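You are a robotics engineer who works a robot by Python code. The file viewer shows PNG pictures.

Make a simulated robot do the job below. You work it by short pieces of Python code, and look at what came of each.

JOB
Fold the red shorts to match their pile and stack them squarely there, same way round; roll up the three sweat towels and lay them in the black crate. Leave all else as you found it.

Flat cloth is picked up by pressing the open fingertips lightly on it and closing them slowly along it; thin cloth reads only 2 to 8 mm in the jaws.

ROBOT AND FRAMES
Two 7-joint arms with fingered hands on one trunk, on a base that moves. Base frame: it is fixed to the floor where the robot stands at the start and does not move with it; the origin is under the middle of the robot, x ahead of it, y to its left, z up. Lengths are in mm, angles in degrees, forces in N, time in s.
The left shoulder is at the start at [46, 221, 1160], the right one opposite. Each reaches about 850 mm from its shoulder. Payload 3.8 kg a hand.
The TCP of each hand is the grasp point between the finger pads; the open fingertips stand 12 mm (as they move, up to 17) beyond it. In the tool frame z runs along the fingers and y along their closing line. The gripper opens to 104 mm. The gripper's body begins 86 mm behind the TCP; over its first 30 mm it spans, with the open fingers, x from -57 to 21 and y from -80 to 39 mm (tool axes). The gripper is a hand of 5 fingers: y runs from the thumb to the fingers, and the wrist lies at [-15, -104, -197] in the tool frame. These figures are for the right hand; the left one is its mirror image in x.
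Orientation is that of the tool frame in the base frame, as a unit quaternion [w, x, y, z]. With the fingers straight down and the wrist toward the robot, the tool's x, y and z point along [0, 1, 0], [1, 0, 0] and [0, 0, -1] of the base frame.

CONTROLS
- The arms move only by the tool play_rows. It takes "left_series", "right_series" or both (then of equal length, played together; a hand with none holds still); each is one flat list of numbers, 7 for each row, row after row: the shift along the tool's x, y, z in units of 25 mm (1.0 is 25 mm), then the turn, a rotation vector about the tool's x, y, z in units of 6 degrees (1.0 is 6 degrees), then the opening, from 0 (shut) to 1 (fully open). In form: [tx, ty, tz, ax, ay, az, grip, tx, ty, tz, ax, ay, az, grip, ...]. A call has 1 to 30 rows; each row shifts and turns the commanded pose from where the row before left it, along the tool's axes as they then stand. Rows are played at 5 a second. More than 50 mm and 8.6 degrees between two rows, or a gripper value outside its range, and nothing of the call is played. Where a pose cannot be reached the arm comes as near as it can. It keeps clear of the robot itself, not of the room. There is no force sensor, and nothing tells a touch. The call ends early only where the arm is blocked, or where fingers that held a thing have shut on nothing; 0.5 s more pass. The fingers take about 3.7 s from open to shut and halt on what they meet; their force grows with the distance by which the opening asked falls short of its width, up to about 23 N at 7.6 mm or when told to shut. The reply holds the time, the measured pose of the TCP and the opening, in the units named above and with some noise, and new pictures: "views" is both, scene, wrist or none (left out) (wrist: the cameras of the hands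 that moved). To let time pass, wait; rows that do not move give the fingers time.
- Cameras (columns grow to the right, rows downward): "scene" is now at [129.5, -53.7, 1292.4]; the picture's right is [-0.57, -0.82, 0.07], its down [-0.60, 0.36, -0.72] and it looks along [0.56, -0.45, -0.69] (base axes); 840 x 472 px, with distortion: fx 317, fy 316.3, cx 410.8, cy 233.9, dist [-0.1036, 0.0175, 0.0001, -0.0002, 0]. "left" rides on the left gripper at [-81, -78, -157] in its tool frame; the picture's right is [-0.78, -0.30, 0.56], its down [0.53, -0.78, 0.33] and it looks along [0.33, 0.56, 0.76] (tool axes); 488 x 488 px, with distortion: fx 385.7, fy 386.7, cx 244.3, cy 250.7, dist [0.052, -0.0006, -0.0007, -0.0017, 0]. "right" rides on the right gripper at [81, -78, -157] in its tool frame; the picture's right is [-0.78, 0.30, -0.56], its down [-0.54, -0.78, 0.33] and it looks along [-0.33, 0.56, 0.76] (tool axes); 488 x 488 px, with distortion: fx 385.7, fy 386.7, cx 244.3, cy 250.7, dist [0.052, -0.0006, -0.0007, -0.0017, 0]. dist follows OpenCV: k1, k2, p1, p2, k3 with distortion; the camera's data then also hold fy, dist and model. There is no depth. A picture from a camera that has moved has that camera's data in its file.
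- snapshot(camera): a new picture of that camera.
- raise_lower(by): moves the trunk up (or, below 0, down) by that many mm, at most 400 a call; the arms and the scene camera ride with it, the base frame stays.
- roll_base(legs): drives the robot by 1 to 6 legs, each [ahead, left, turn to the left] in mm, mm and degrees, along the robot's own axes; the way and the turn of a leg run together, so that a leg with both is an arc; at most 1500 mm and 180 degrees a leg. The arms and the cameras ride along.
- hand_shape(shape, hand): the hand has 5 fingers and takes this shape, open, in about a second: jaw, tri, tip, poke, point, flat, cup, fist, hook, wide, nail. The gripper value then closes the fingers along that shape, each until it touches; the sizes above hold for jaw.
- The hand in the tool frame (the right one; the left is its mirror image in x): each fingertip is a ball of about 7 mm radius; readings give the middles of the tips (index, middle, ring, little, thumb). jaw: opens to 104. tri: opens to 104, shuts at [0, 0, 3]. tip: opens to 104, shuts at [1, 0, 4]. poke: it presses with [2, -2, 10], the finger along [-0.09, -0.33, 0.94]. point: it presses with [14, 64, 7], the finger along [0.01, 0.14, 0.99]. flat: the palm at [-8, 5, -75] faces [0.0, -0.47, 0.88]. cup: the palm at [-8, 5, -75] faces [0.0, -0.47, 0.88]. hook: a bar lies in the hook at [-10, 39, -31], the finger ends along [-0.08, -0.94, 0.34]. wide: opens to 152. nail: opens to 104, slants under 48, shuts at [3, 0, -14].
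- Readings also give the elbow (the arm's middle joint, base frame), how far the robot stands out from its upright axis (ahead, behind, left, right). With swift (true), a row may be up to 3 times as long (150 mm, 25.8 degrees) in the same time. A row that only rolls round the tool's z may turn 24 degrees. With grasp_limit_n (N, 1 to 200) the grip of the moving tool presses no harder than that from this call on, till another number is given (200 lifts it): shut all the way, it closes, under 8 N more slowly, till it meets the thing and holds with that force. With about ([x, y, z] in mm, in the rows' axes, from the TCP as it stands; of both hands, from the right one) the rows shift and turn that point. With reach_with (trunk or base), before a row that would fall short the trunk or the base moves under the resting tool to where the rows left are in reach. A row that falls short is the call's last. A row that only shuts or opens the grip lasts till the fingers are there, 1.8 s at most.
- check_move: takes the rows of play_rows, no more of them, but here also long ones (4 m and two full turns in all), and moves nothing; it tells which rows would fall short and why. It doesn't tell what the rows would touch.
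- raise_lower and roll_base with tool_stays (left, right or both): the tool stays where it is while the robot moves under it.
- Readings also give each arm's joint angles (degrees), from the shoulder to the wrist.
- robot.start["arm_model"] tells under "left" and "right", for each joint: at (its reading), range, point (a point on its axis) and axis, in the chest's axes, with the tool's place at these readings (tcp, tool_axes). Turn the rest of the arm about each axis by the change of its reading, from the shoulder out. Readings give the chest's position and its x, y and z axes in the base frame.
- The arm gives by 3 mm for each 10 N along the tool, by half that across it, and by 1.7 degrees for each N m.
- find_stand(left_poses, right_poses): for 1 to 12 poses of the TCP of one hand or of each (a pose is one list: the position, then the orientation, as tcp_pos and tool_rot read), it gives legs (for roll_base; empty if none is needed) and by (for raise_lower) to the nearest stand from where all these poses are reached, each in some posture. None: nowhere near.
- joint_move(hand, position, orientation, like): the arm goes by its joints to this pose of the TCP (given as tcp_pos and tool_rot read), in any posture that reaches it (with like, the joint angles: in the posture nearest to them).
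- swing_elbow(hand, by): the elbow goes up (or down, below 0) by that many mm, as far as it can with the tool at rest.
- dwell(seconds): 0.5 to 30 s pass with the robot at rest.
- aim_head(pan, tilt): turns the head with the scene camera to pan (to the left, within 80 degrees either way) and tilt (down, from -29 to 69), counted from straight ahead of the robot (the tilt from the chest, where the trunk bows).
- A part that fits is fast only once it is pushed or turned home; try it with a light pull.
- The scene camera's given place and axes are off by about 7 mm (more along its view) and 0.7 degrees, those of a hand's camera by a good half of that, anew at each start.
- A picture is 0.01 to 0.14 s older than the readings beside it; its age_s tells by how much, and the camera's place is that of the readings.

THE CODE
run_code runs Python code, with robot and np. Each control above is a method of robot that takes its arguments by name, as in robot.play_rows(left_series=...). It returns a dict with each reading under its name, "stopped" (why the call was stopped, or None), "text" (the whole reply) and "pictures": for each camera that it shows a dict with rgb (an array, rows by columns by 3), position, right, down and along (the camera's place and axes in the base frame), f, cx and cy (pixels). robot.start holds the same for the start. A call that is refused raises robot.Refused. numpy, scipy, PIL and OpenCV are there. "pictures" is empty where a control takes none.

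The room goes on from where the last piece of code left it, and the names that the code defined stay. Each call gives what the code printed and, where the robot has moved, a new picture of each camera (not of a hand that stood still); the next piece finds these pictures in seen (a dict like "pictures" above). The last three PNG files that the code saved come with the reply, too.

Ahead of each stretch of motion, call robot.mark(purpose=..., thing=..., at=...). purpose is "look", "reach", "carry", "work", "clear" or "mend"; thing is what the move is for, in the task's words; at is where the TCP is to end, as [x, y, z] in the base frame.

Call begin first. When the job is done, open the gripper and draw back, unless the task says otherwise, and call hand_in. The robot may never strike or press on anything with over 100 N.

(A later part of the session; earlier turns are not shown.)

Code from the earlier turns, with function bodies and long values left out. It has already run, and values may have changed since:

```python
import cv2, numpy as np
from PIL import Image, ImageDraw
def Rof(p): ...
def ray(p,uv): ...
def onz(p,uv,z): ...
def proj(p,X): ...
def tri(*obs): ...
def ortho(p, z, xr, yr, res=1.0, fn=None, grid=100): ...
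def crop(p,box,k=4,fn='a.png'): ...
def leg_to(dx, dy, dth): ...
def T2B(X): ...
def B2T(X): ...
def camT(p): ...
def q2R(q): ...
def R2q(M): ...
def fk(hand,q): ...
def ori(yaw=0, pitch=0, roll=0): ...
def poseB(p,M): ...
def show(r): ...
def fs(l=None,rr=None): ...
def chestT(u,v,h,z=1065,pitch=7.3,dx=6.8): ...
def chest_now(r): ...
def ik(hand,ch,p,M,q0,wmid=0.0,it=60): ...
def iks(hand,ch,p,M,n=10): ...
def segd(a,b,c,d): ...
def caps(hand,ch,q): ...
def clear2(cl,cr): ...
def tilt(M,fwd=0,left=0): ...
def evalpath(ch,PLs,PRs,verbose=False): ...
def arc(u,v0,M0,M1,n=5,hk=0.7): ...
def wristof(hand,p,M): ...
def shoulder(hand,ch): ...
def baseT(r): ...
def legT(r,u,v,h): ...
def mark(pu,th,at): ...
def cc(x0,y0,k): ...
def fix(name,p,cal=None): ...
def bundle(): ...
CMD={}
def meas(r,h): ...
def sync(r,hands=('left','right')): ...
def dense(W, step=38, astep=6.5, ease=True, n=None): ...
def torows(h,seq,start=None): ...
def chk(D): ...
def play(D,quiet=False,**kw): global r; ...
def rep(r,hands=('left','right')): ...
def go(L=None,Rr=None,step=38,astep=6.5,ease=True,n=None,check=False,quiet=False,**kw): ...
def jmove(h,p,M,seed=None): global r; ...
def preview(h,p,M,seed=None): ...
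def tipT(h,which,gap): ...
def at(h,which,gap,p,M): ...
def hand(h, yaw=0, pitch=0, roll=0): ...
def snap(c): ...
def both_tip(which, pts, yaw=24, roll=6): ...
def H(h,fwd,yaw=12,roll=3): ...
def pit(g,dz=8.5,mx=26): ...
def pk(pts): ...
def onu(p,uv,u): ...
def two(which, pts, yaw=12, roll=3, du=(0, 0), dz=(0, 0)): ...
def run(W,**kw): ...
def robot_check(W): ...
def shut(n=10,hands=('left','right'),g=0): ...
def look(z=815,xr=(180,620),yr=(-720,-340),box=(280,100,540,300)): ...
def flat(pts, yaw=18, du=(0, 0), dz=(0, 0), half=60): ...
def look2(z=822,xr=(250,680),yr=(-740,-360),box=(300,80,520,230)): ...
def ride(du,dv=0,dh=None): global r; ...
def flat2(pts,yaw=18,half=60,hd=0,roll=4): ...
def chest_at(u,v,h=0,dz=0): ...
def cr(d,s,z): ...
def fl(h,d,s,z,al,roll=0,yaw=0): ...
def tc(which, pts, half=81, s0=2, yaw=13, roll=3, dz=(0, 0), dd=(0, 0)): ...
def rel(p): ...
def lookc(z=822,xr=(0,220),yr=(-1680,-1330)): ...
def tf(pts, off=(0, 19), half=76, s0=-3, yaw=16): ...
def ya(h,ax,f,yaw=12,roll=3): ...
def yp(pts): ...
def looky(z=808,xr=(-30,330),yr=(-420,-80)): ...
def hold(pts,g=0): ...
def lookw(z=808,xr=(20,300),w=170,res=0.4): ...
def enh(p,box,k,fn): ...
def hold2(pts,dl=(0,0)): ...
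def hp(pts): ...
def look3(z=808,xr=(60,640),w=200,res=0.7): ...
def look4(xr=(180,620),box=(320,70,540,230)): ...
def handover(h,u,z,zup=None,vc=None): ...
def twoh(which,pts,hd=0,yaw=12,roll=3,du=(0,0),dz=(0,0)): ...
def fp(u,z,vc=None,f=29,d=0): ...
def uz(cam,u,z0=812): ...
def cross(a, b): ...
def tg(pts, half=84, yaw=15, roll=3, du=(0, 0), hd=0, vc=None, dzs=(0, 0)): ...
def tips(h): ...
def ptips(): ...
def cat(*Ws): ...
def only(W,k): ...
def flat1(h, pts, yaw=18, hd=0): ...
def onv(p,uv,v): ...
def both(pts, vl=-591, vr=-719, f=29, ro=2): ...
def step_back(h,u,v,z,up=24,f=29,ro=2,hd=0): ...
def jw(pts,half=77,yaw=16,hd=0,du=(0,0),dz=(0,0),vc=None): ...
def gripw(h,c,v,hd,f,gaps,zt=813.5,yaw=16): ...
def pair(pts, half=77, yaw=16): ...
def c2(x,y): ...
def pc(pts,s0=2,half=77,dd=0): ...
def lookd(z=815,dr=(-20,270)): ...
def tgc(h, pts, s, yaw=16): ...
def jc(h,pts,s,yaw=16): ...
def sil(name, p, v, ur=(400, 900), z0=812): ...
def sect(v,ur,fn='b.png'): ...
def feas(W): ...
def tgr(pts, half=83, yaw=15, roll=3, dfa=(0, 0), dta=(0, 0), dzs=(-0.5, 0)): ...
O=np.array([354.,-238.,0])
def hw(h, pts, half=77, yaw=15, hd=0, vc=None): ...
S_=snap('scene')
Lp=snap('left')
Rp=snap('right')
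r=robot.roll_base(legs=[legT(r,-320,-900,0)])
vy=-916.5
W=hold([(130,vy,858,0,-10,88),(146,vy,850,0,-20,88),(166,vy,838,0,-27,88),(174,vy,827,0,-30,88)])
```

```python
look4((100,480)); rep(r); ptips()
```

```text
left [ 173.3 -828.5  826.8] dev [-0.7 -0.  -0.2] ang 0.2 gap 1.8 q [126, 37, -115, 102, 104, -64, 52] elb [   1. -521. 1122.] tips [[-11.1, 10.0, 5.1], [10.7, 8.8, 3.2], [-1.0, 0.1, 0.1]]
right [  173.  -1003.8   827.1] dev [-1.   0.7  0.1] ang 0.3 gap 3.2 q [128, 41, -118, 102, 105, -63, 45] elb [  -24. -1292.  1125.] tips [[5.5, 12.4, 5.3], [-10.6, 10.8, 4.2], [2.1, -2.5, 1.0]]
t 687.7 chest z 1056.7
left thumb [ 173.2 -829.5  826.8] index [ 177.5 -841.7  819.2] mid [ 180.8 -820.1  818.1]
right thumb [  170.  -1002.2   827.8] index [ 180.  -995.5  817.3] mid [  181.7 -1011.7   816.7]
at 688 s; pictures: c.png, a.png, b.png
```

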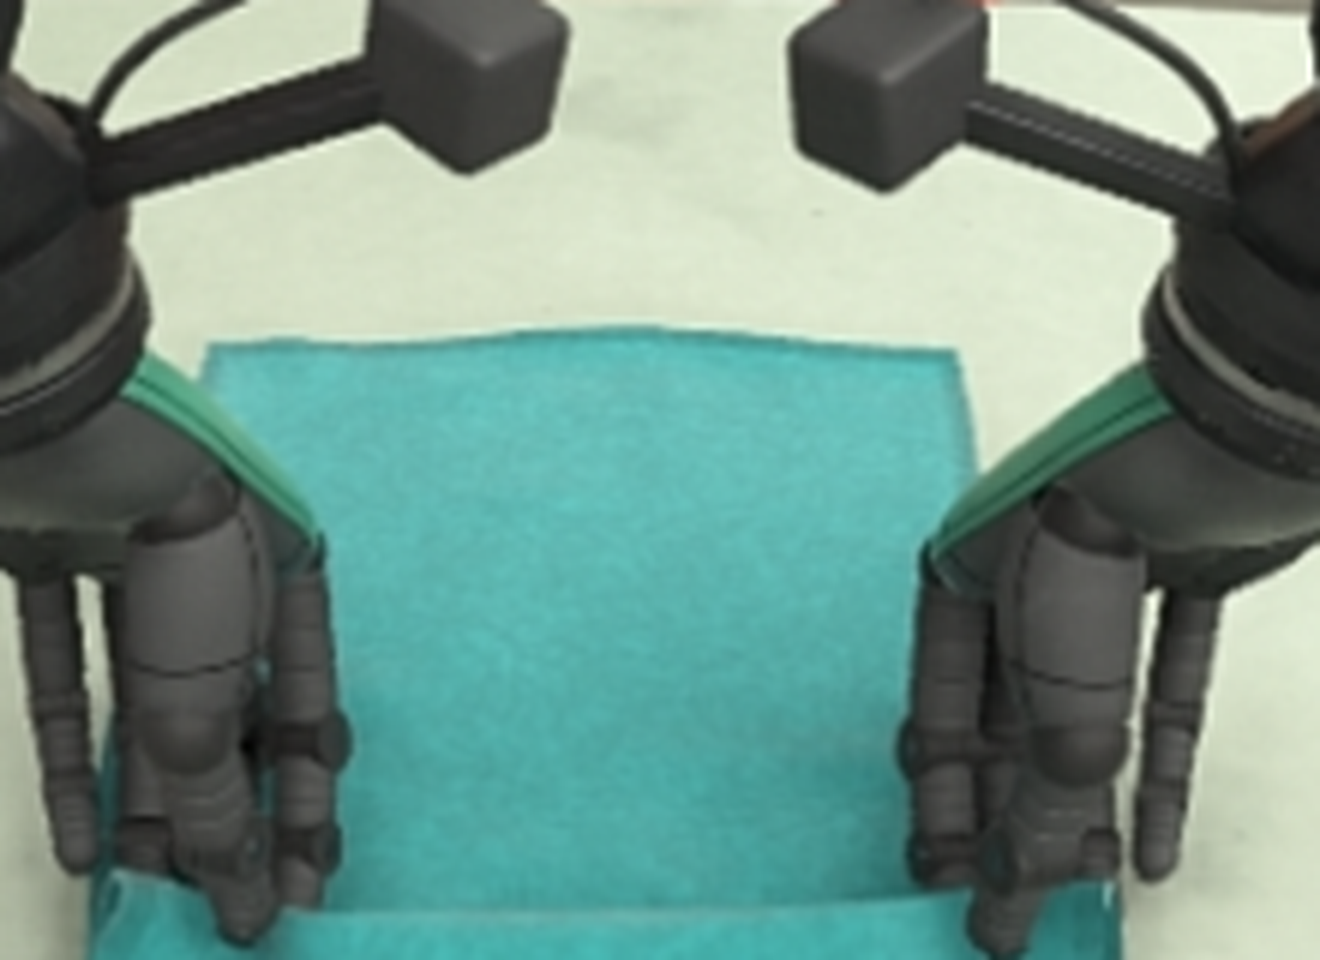

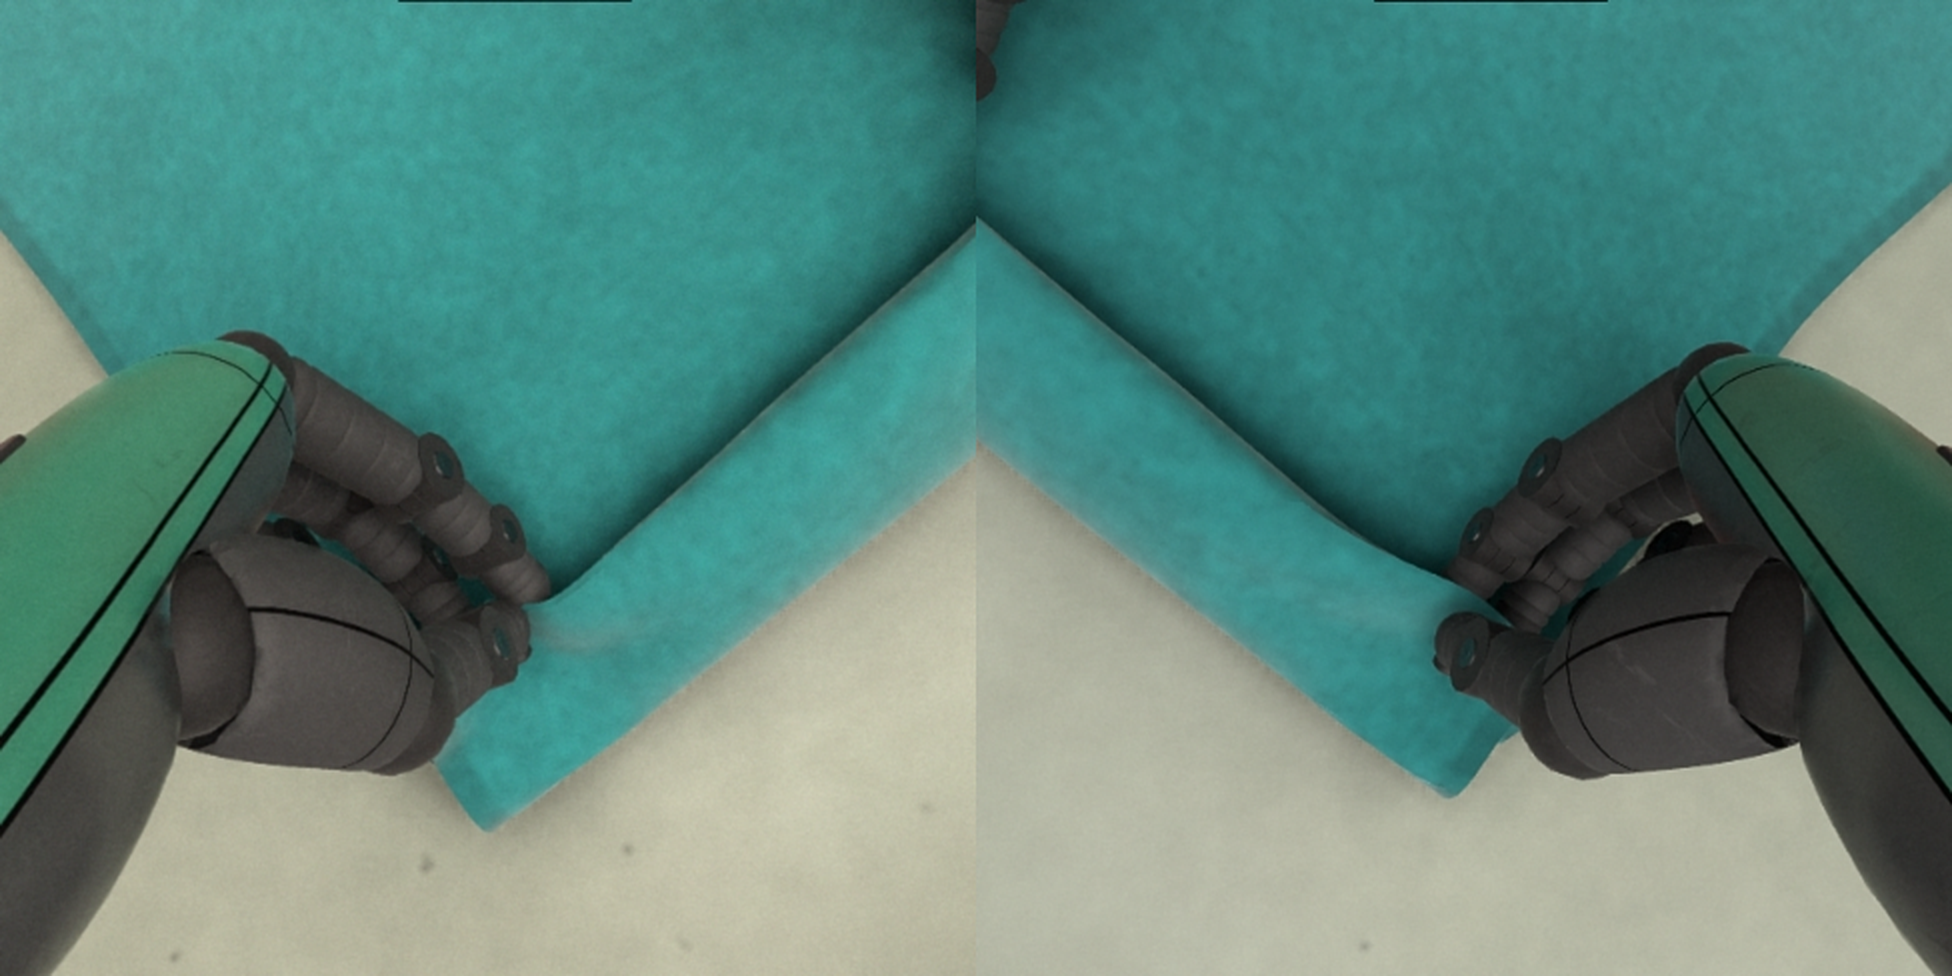

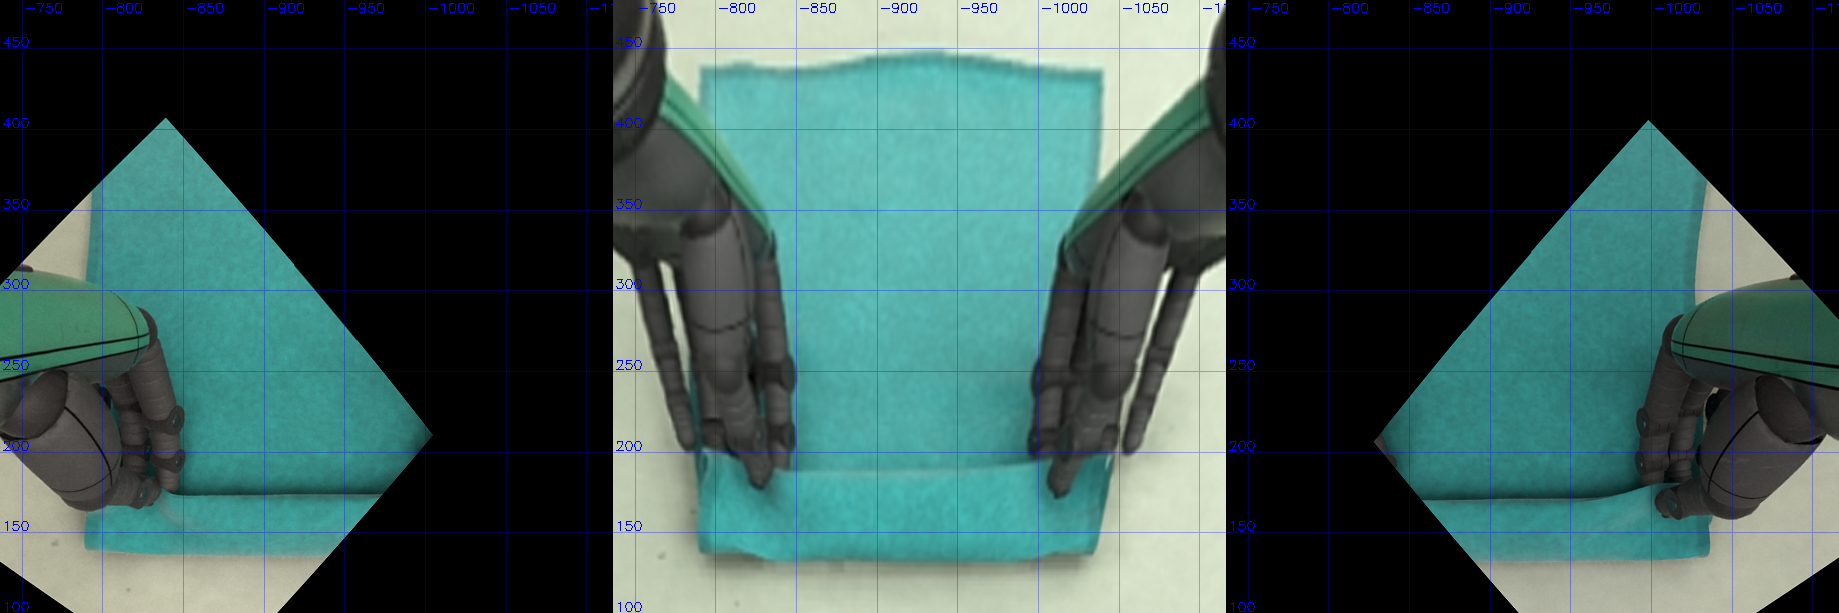

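```python
W=dict(L=[(CMD['left'][0]+[42,0,0],None,0)],Rr=[(CMD['right'][0]+[42,0,0],None,0)])
print(feas(W))
old={h:CMD[h] for h in CMD}
mark('work','teal sweat towel',(173,vy,827))
u0,v0,h0=baseT(r)
r=robot.roll_base(legs=[legT(r,u0-40,v0,h0)],tool_stays='both'); print(r['stopped'],np.round(baseT(r),1)); sync(r); rep(r); ptips()
look4((100,480),(320,70,540,260))
```

```text
every row is in reach
left fingertips at the last pose, as now bent (base frame): [[888.0, -923.0, 820.0], [883.0, -903.0, 819.0], [876.0, -887.0, 822.0], [879.0, -870.0, 829.0], [880.0, -915.0, 828.0]]
right fingertips at the last pose, as now bent (base frame): [[952.0, -1065.0, 819.0], [960.0, -1079.0, 817.0], [965.0, -1096.0, 821.0], [982.0, -1105.0, 829.0], [945.0, -1075.0, 829.0]]
None [-366.  -891.    -0.7]
left [ 174.  -828.5  827.8] dev [0. 0. 0.] ang 0.0 gap 1.8 q [123, 33, -113, 91, 106, -66, 45] elb [ -25. -539. 1113.] tips [[-11.1, 10.0, 5.1], [10.7, 8.8, 3.2], [-1.0, 0.1, 0.1]]
right [  173.9 -1003.4   828.3] dev [0. 0. 0.] ang 0.0 gap 3.2 q [126, 36, -117, 92, 108, -64, 39] elb [  -46. -1270.  1121.] tips [[5.5, 12.4, 5.3], [-10.6, 10.8, 4.2], [2.1, -2.5, 1.0]]
t 689.5 chest z 1056.5
left thumb [ 173.9 -829.5  827.8] index [ 178.2 -841.7  820.2] mid [ 181.5 -820.   819.2]
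right thumb [  170.9 -1001.8   829. ] index [ 180.9 -995.2  818.5] mid [  182.6 -1011.3   817.8]
at 689 s; pictures: scene, c.png, a.png, b.png
```

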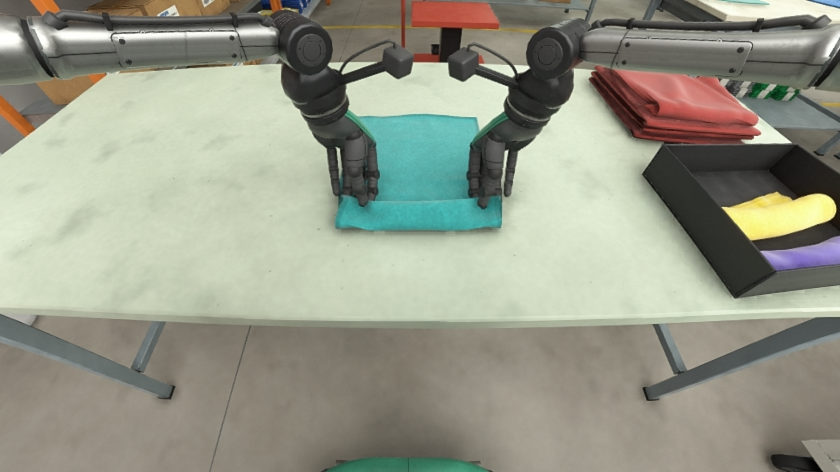

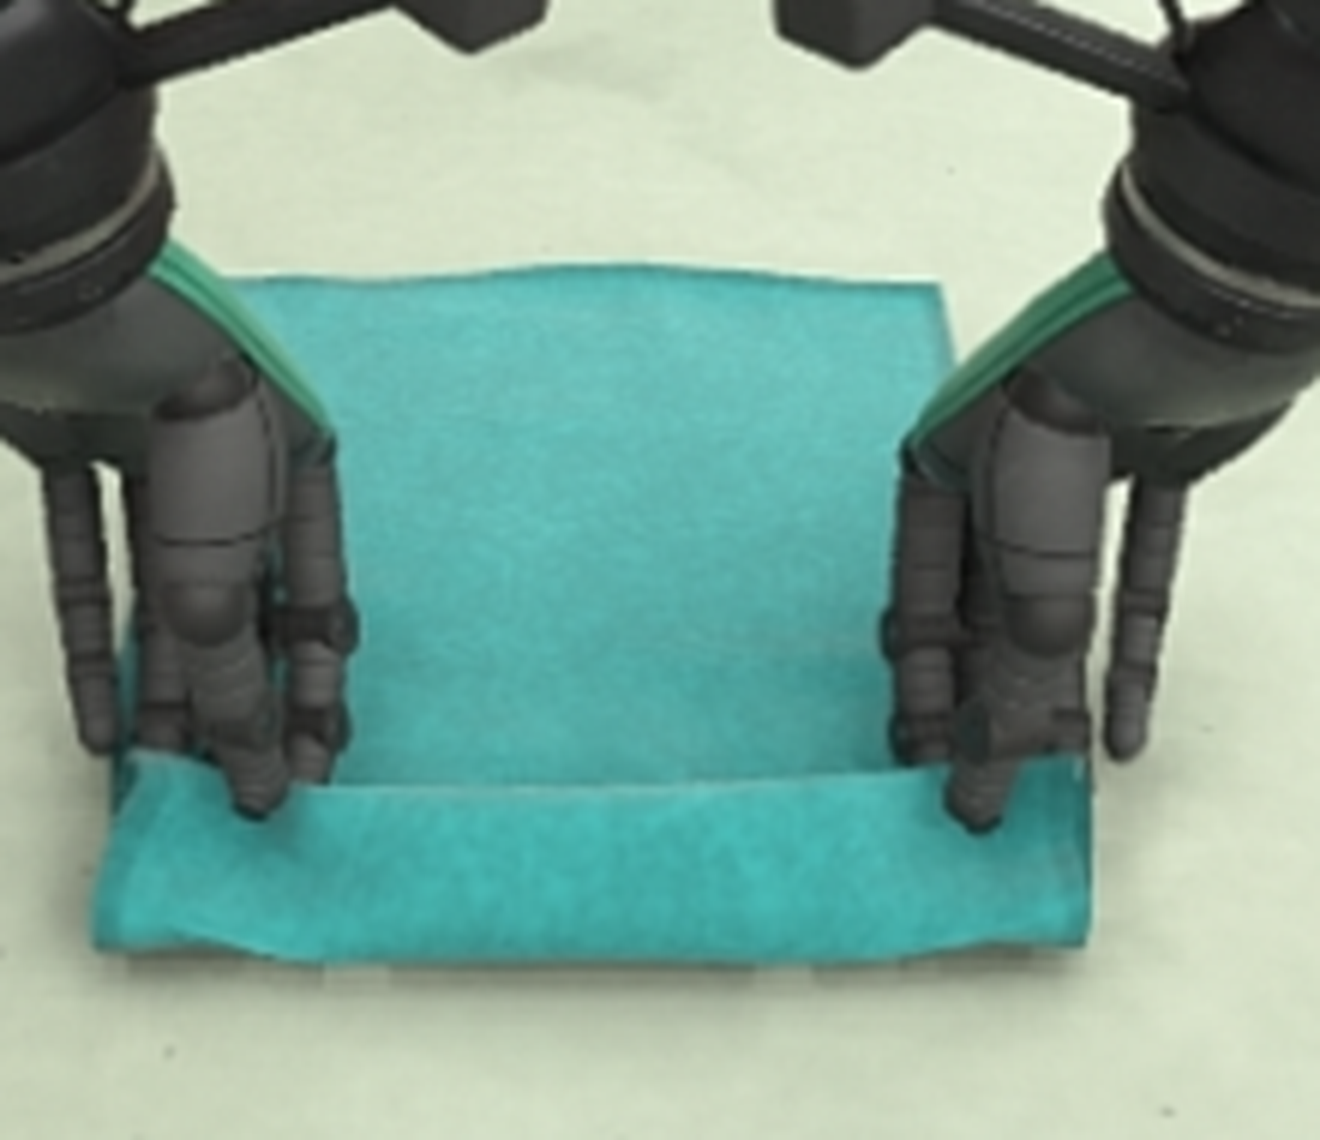

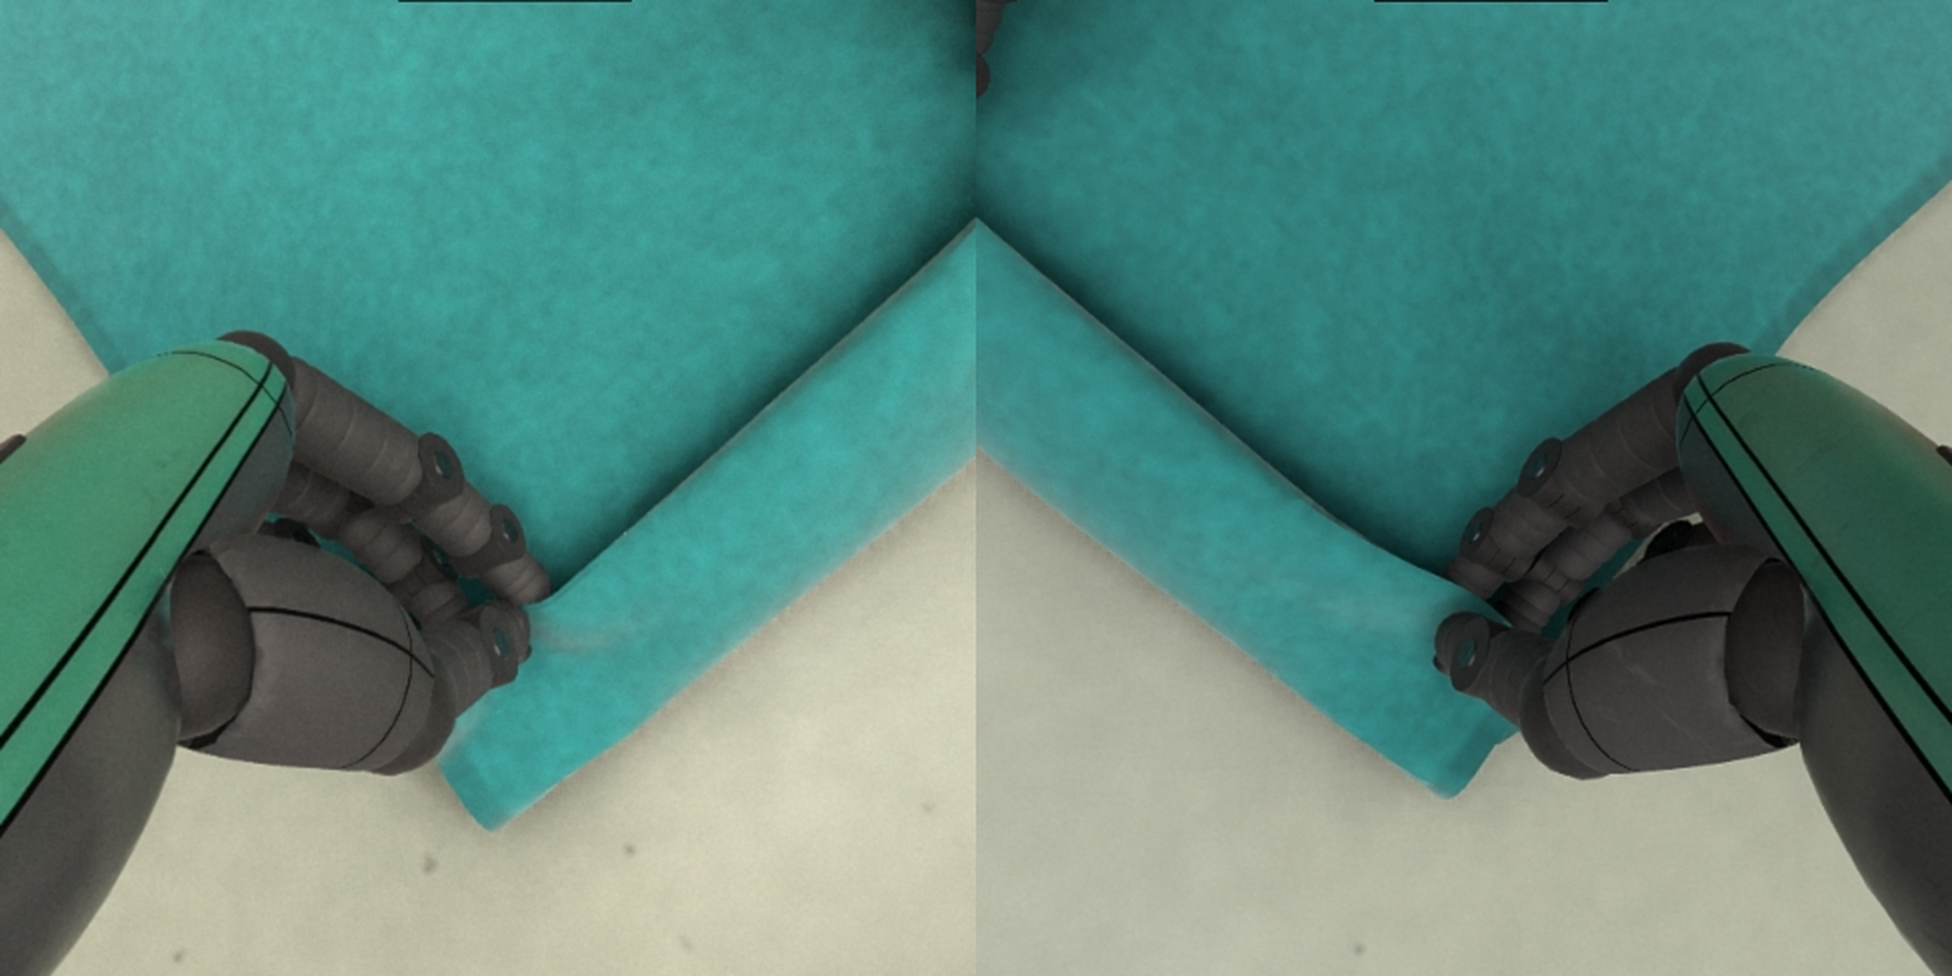

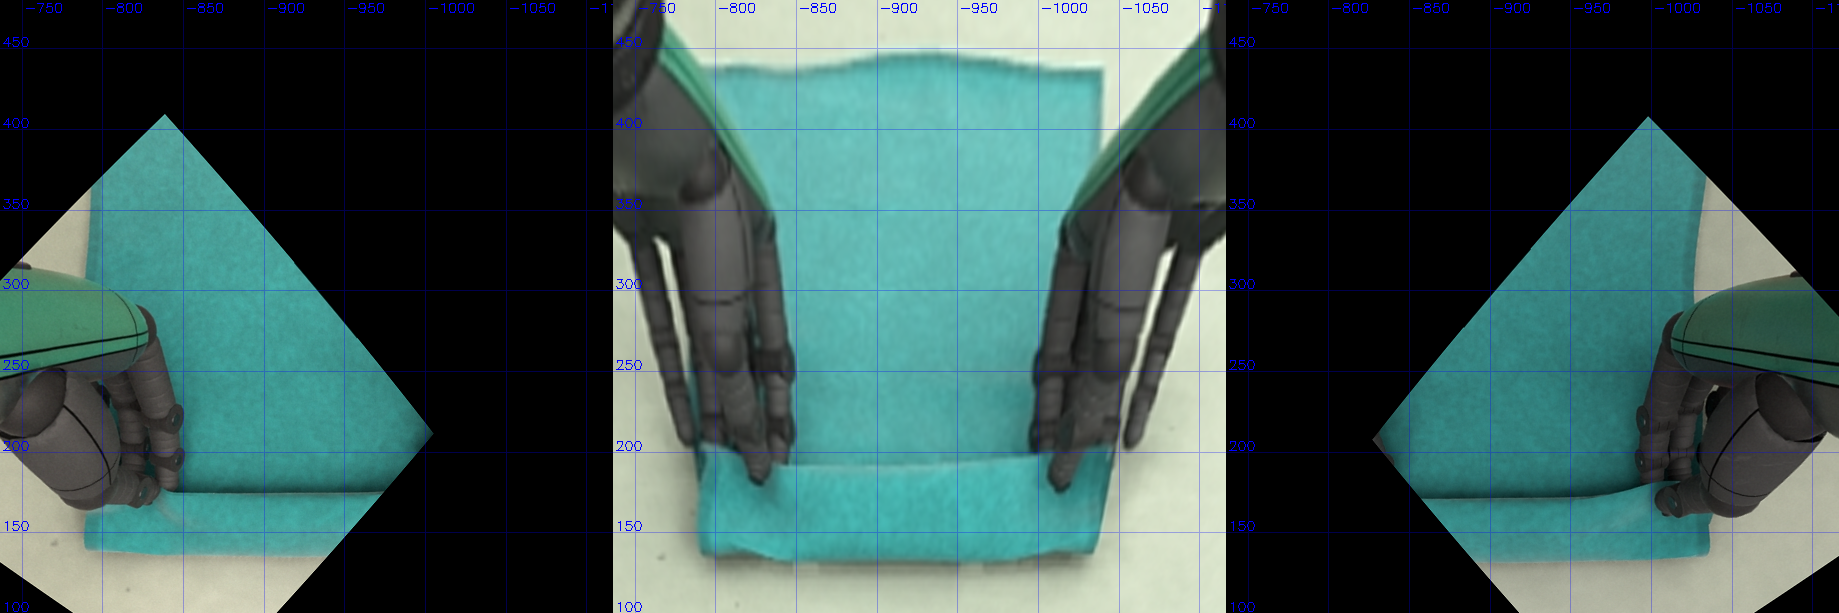

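```python
mark('work','teal sweat towel',(190,vy+84,826))
W=only(tg([(167.5,827,187,818.5),(166,824.5,200,818.5),(165,823,216,822)],half=86),'L')
for w in W['L']: print(w[0],round(w[2],1))
ok=run(W,step=12); ptips()
look4((100,300),(320,120,540,260))
```

```text
[ 178.5 -833.2  825.6] 8.0
[ 183.6 -835.   824.5] 21.7
[ 190.6 -837.2  825.6] 38.8
left [ 190.5 -836.9  825. ] dev [-0.1  0.3 -0.6] ang 0.3 gap 36.4 q [128, 40, -119, 112, 67, -50, 71] elb [ -49. -510. 1127.] tips [[-6.0, 25.9, 3.2], [11.8, 26.0, 3.8], [0.7, -25.7, 2.8]]
t 691.5 chest z 1056.9
left thumb [ 165.8 -829.6  822.7] index [ 213.8 -849.7  821.6] mid [ 218.5 -832.6  819.9]
right thumb [  171.2 -1002.    828.6] index [ 181.1 -995.3  818.1] mid [  182.8 -1011.4   817.4]
at 692 s; pictures: scene, left, c.png, a.png, b.png
```

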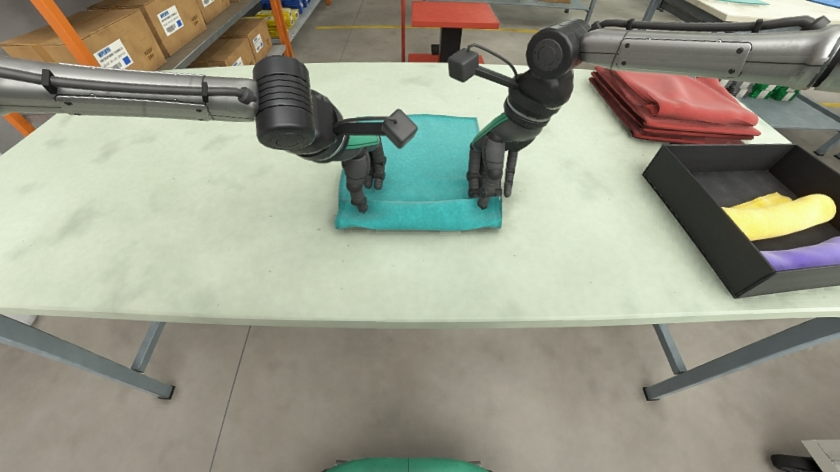

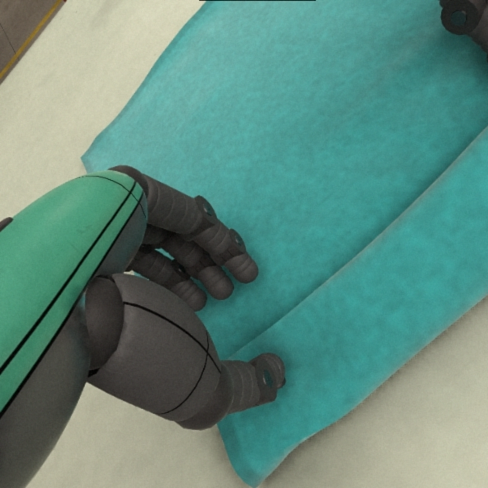

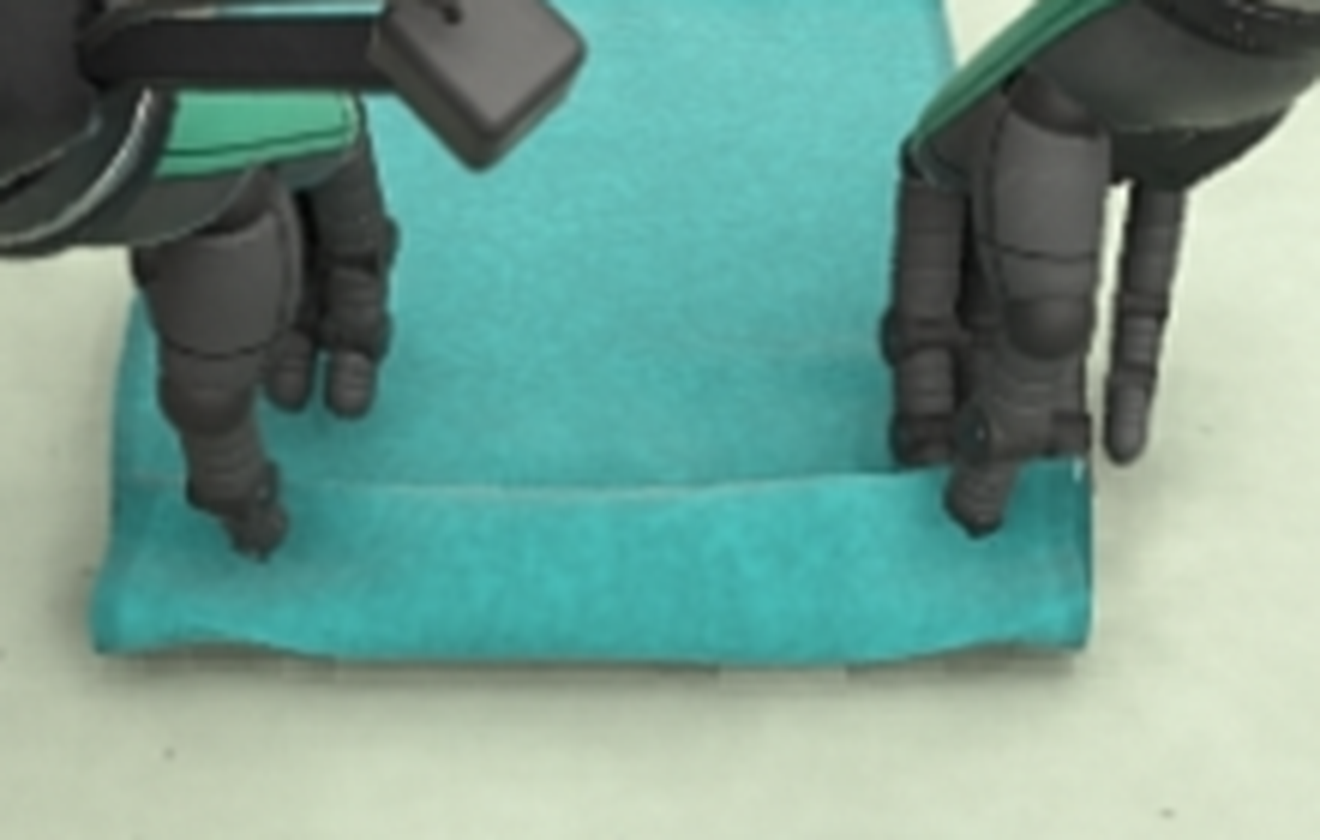

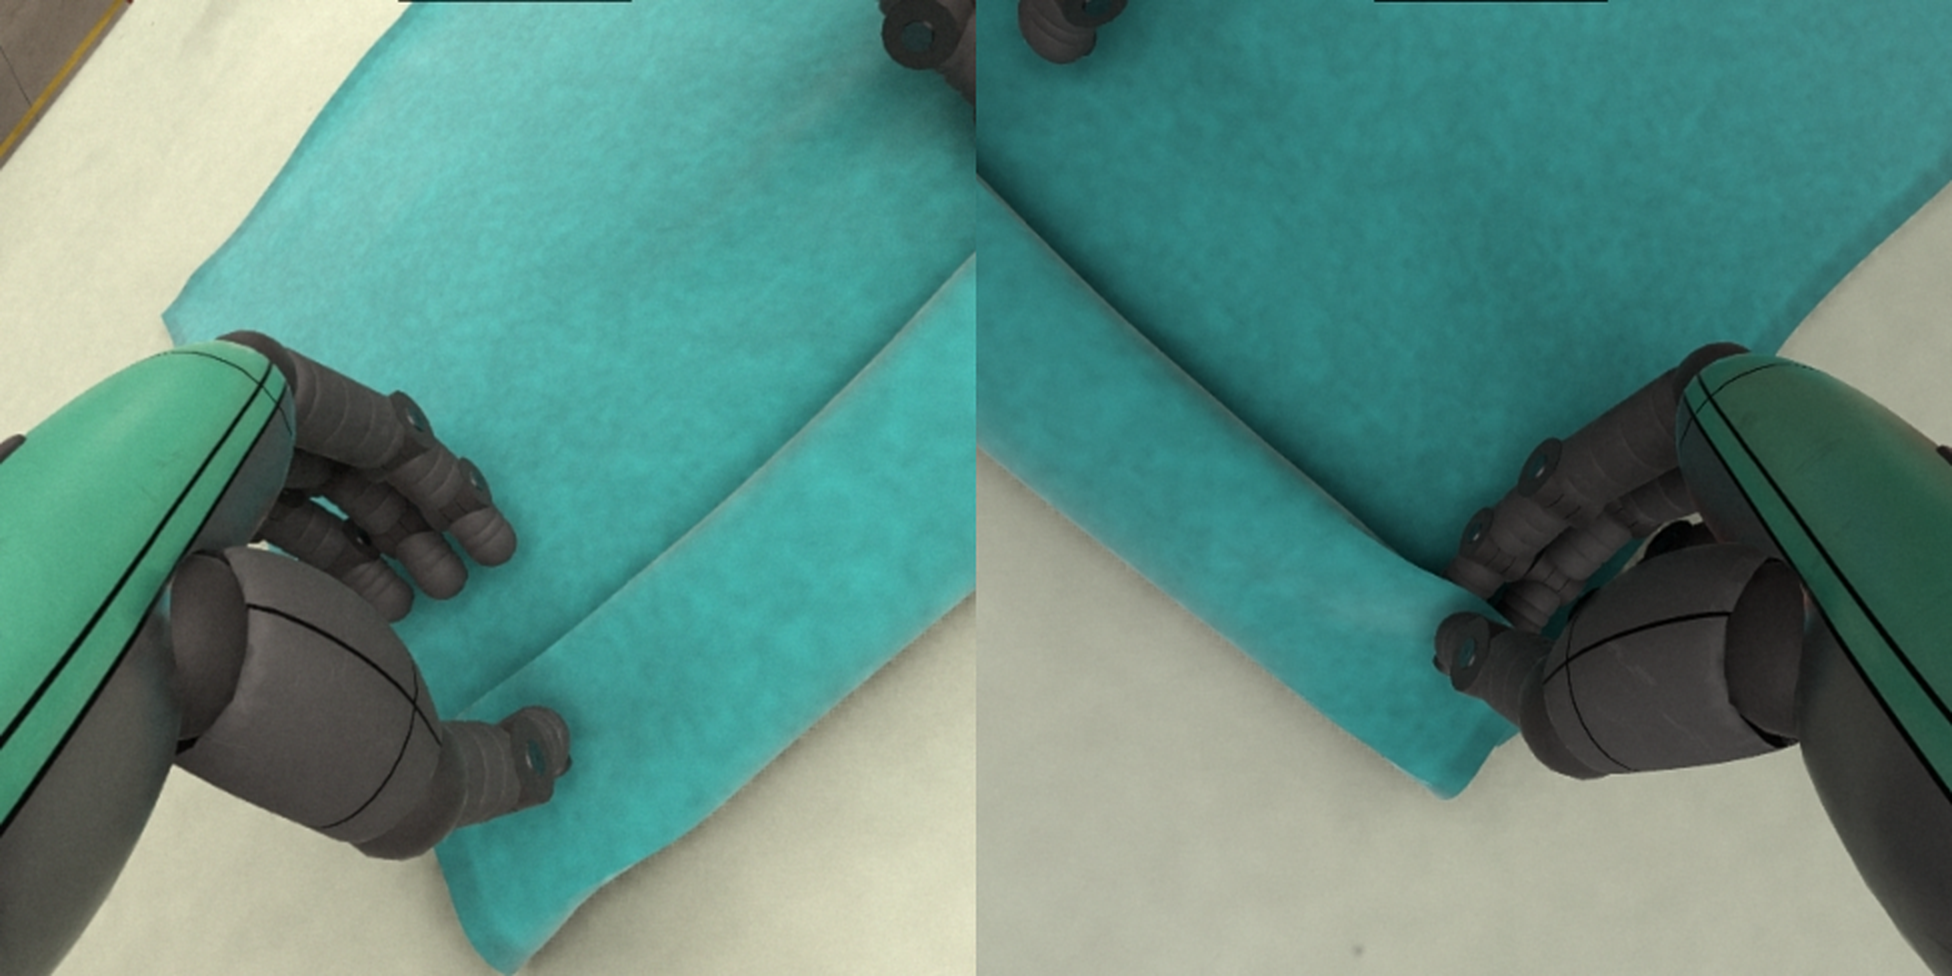

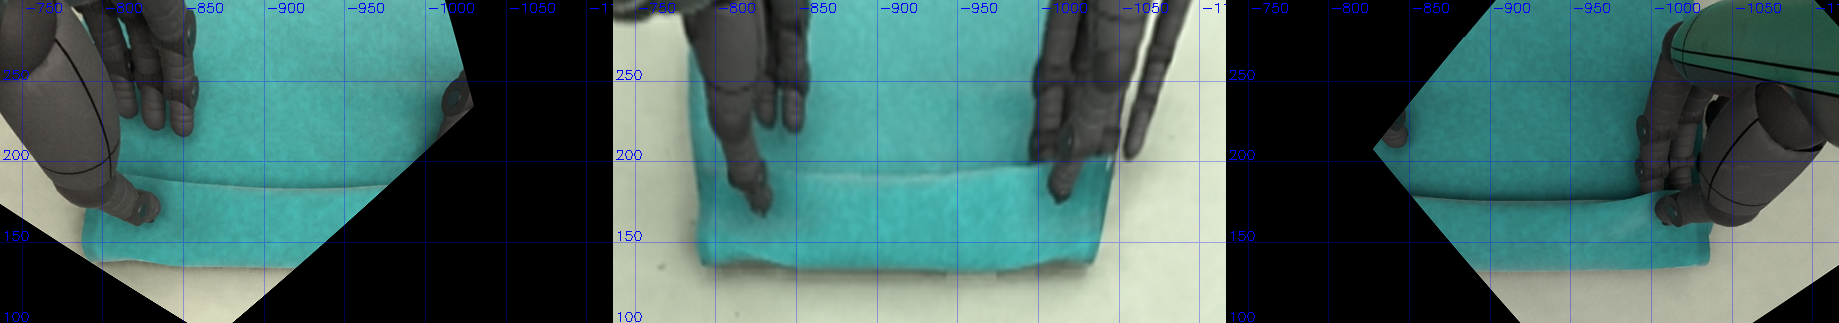

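```python
mark('reach','teal sweat towel',(185,vy+84,845))
W=only(tg([(165,830,218,831),(162,842,220,848)],half=86),'L')
ok=run(W,step=14); ptips()
look4((100,300),(320,120,540,260))
```

```text
left [ 190.4 -839.   847.6] dev [-0.4 -0.9 -0.5] ang 0.2 gap 45.4 q [131, 41, -120, 118, 58, -52, 78] elb [ -56. -503. 1136.] tips [[-6.9, 29.7, 3.7], [11.5, 29.4, 3.4], [0.4, -31.0, 3.6]]
t 692.8 chest z 1055.5
left thumb [ 161.  -830.8  841. ] index [ 217.4 -853.5  846.9] mid [ 221.9 -835.7  846.7]
right thumb [  171.3 -1002.3   828.2] index [ 181.2 -995.6  817.7] mid [  182.9 -1011.7   817. ]
at 693 s; pictures: scene, left, c.png, a.png, b.png
```

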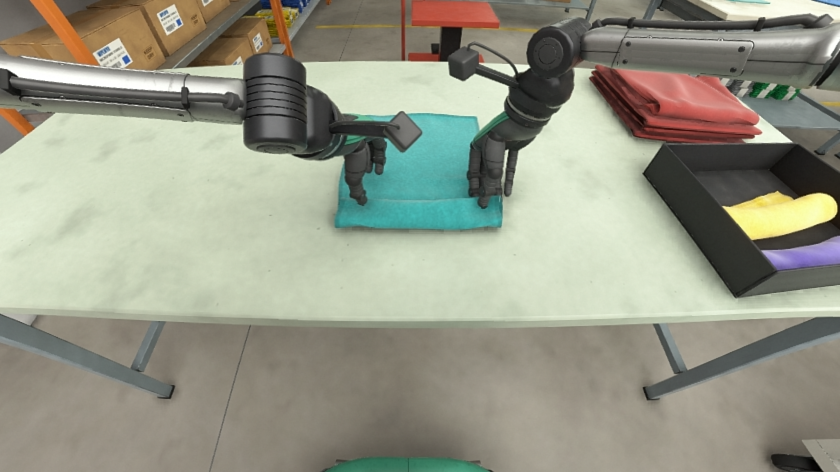

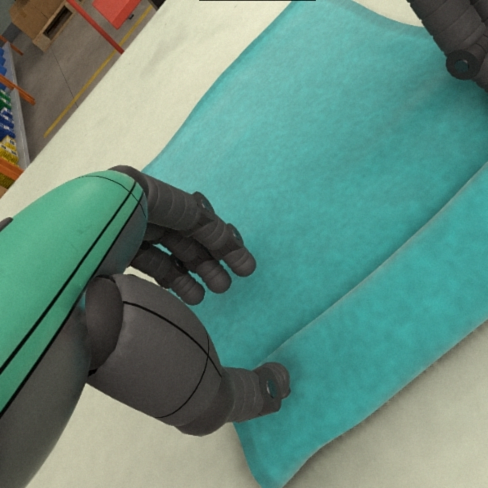

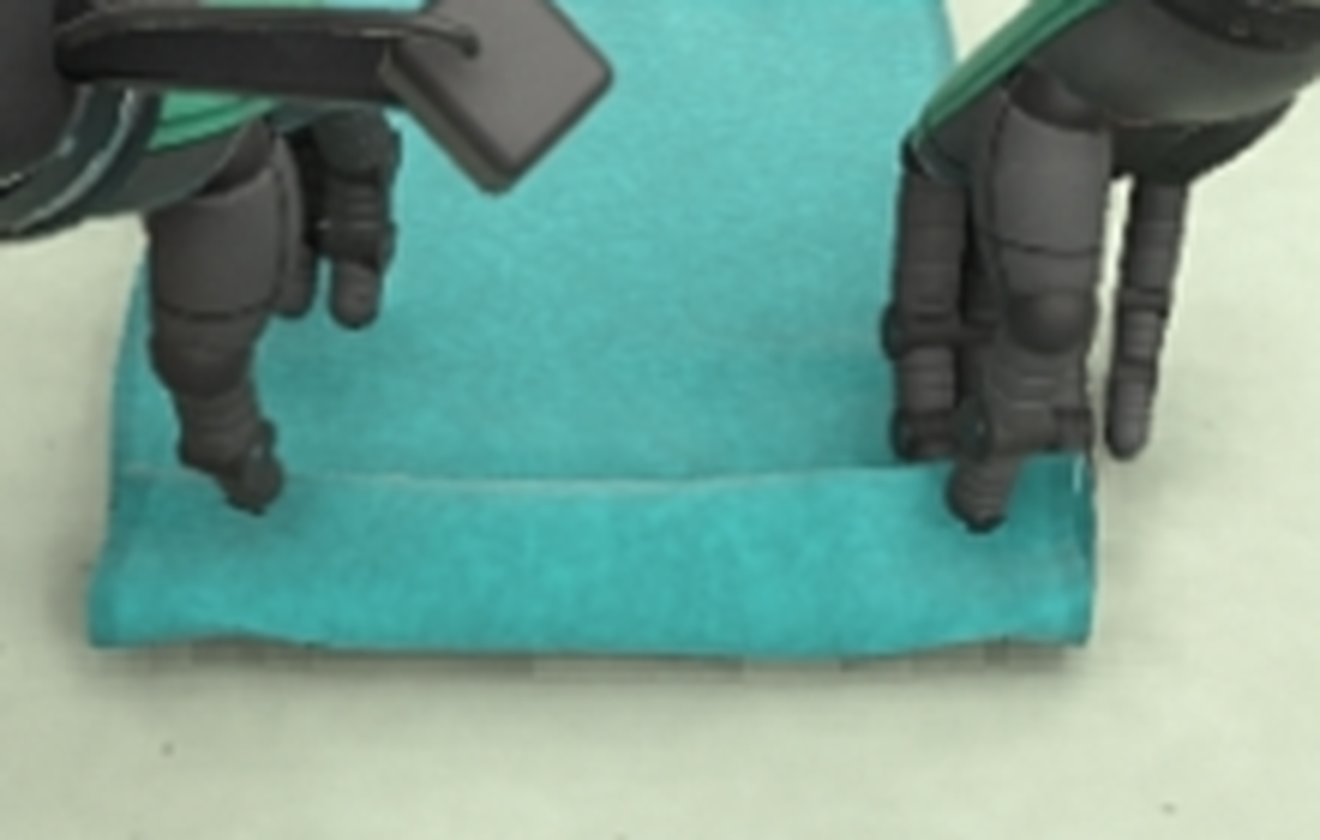

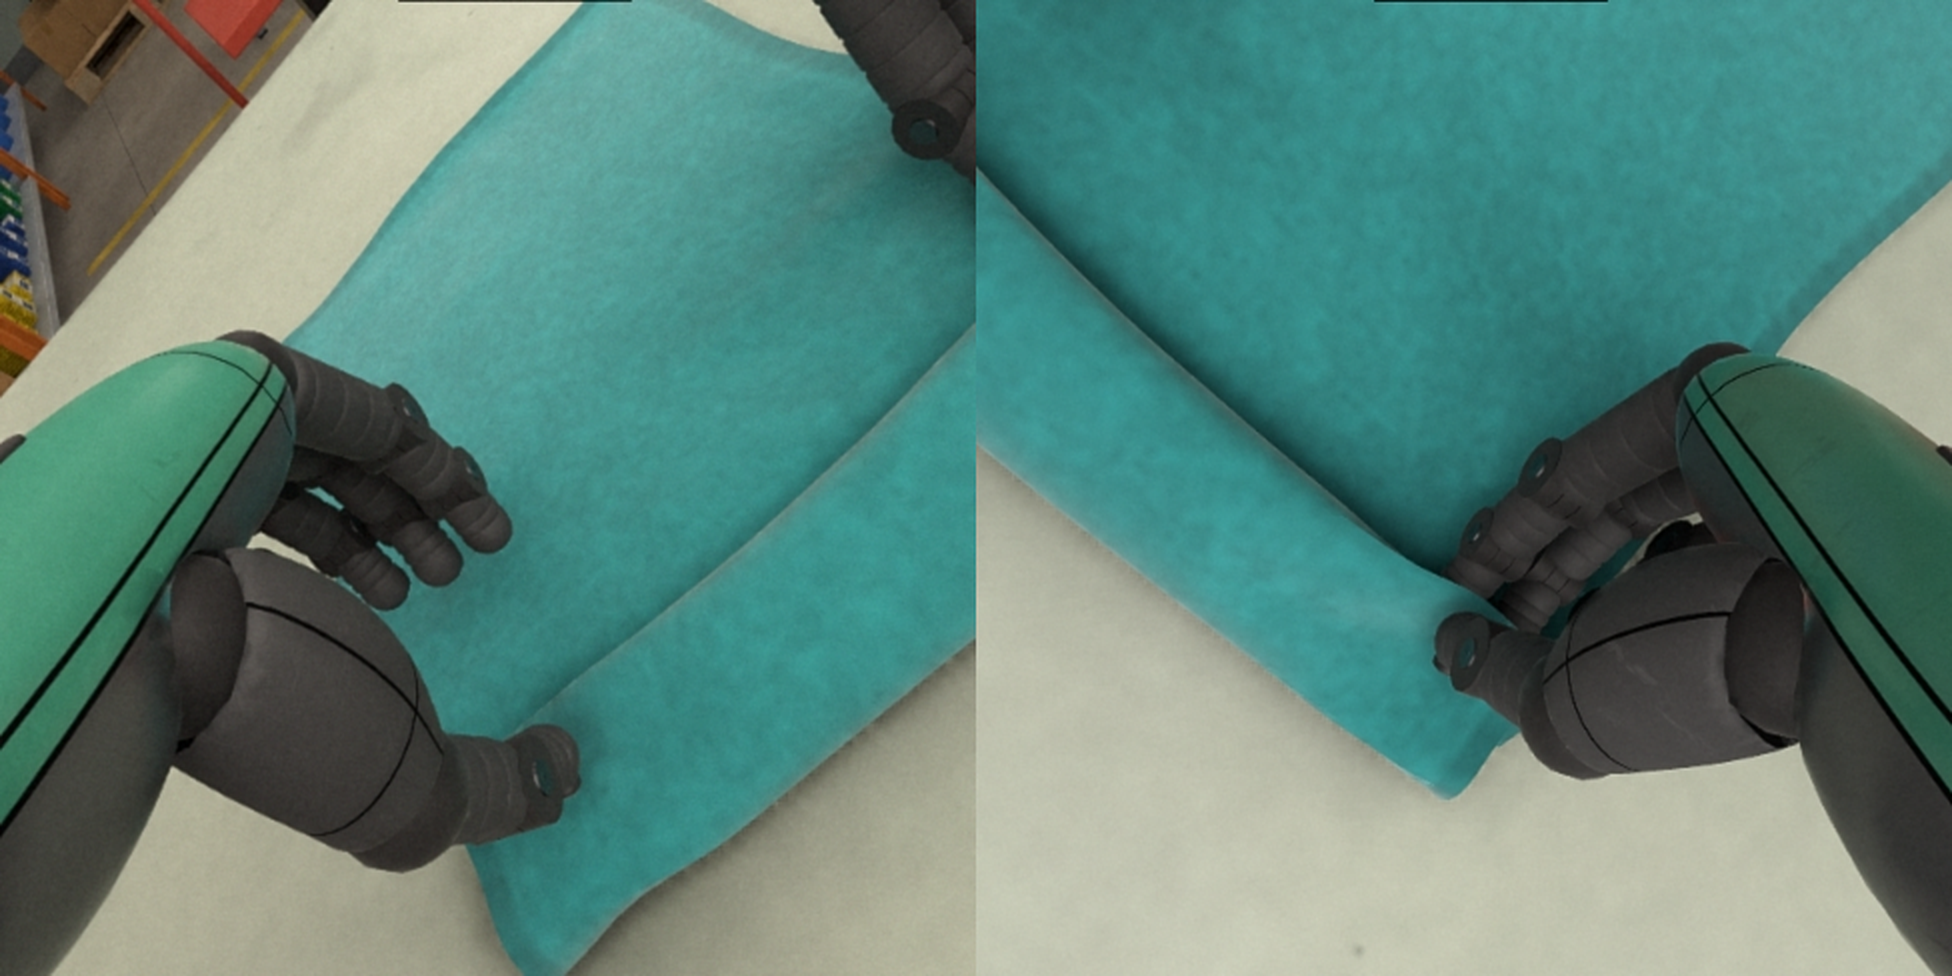

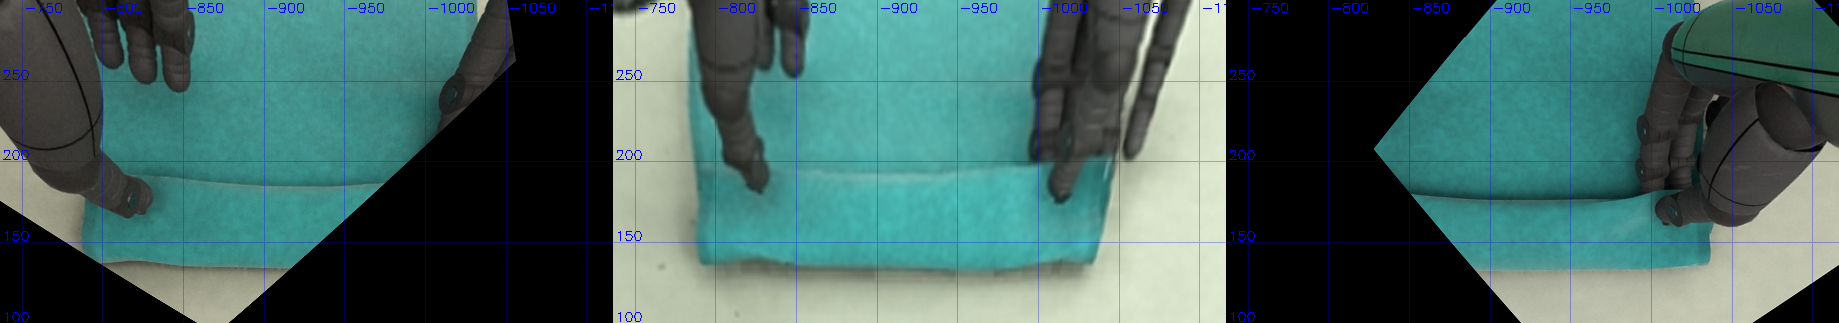

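```python
mark('reach','teal sweat towel',(160,vy,818))
WL=only(tg([(142,840,210,839),(124,829,199,826),(124,813.3,195,816.3)],half=82),'L')
WR=only(tg([(167.5,827,187,818.5),(166,824.5,200,818.5),(165,823,212,821)],half=86),'Rr')
ok=run({**WL,**WR},step=14); ptips()
look4((100,300),(320,120,540,260))
```

```text
left [ 159.2 -843.3  818.2] dev [-0.2  0.5  0.3] ang 0.1 gap 59.0 q [128, 41, -120, 121, 56, -53, 82] elb [ -52. -502. 1125.] tips [[-6.7, 36.2, 3.4], [11.0, 36.5, 4.0], [0.1, -37.1, 2.6]]
right [ 189.  -996.5  824.6] dev [ 0.4 -0.2 -0.5] ang 0.2 gap 33.1 q [131, 44, -123, 113, 71, -46, 64] elb [  -76. -1304.  1130.] tips [[5.9, 24.4, 5.1], [-10.8, 25.1, 4.2], [-1.4, -25.4, 2.1]]
t 695.0 chest z 1056.4
left thumb [ 123.5 -833.8  814. ] index [ 192.5 -859.3  816.6] mid [ 197.4 -842.4  815.3]
right thumb [  164.8 -1004.3   823.4] index [ 210.8 -984.3  819. ] mid [  215.8 -1000.3   818.7]
at 695 s; pictures: scene, right, left, c.png, a.png, b.png
```

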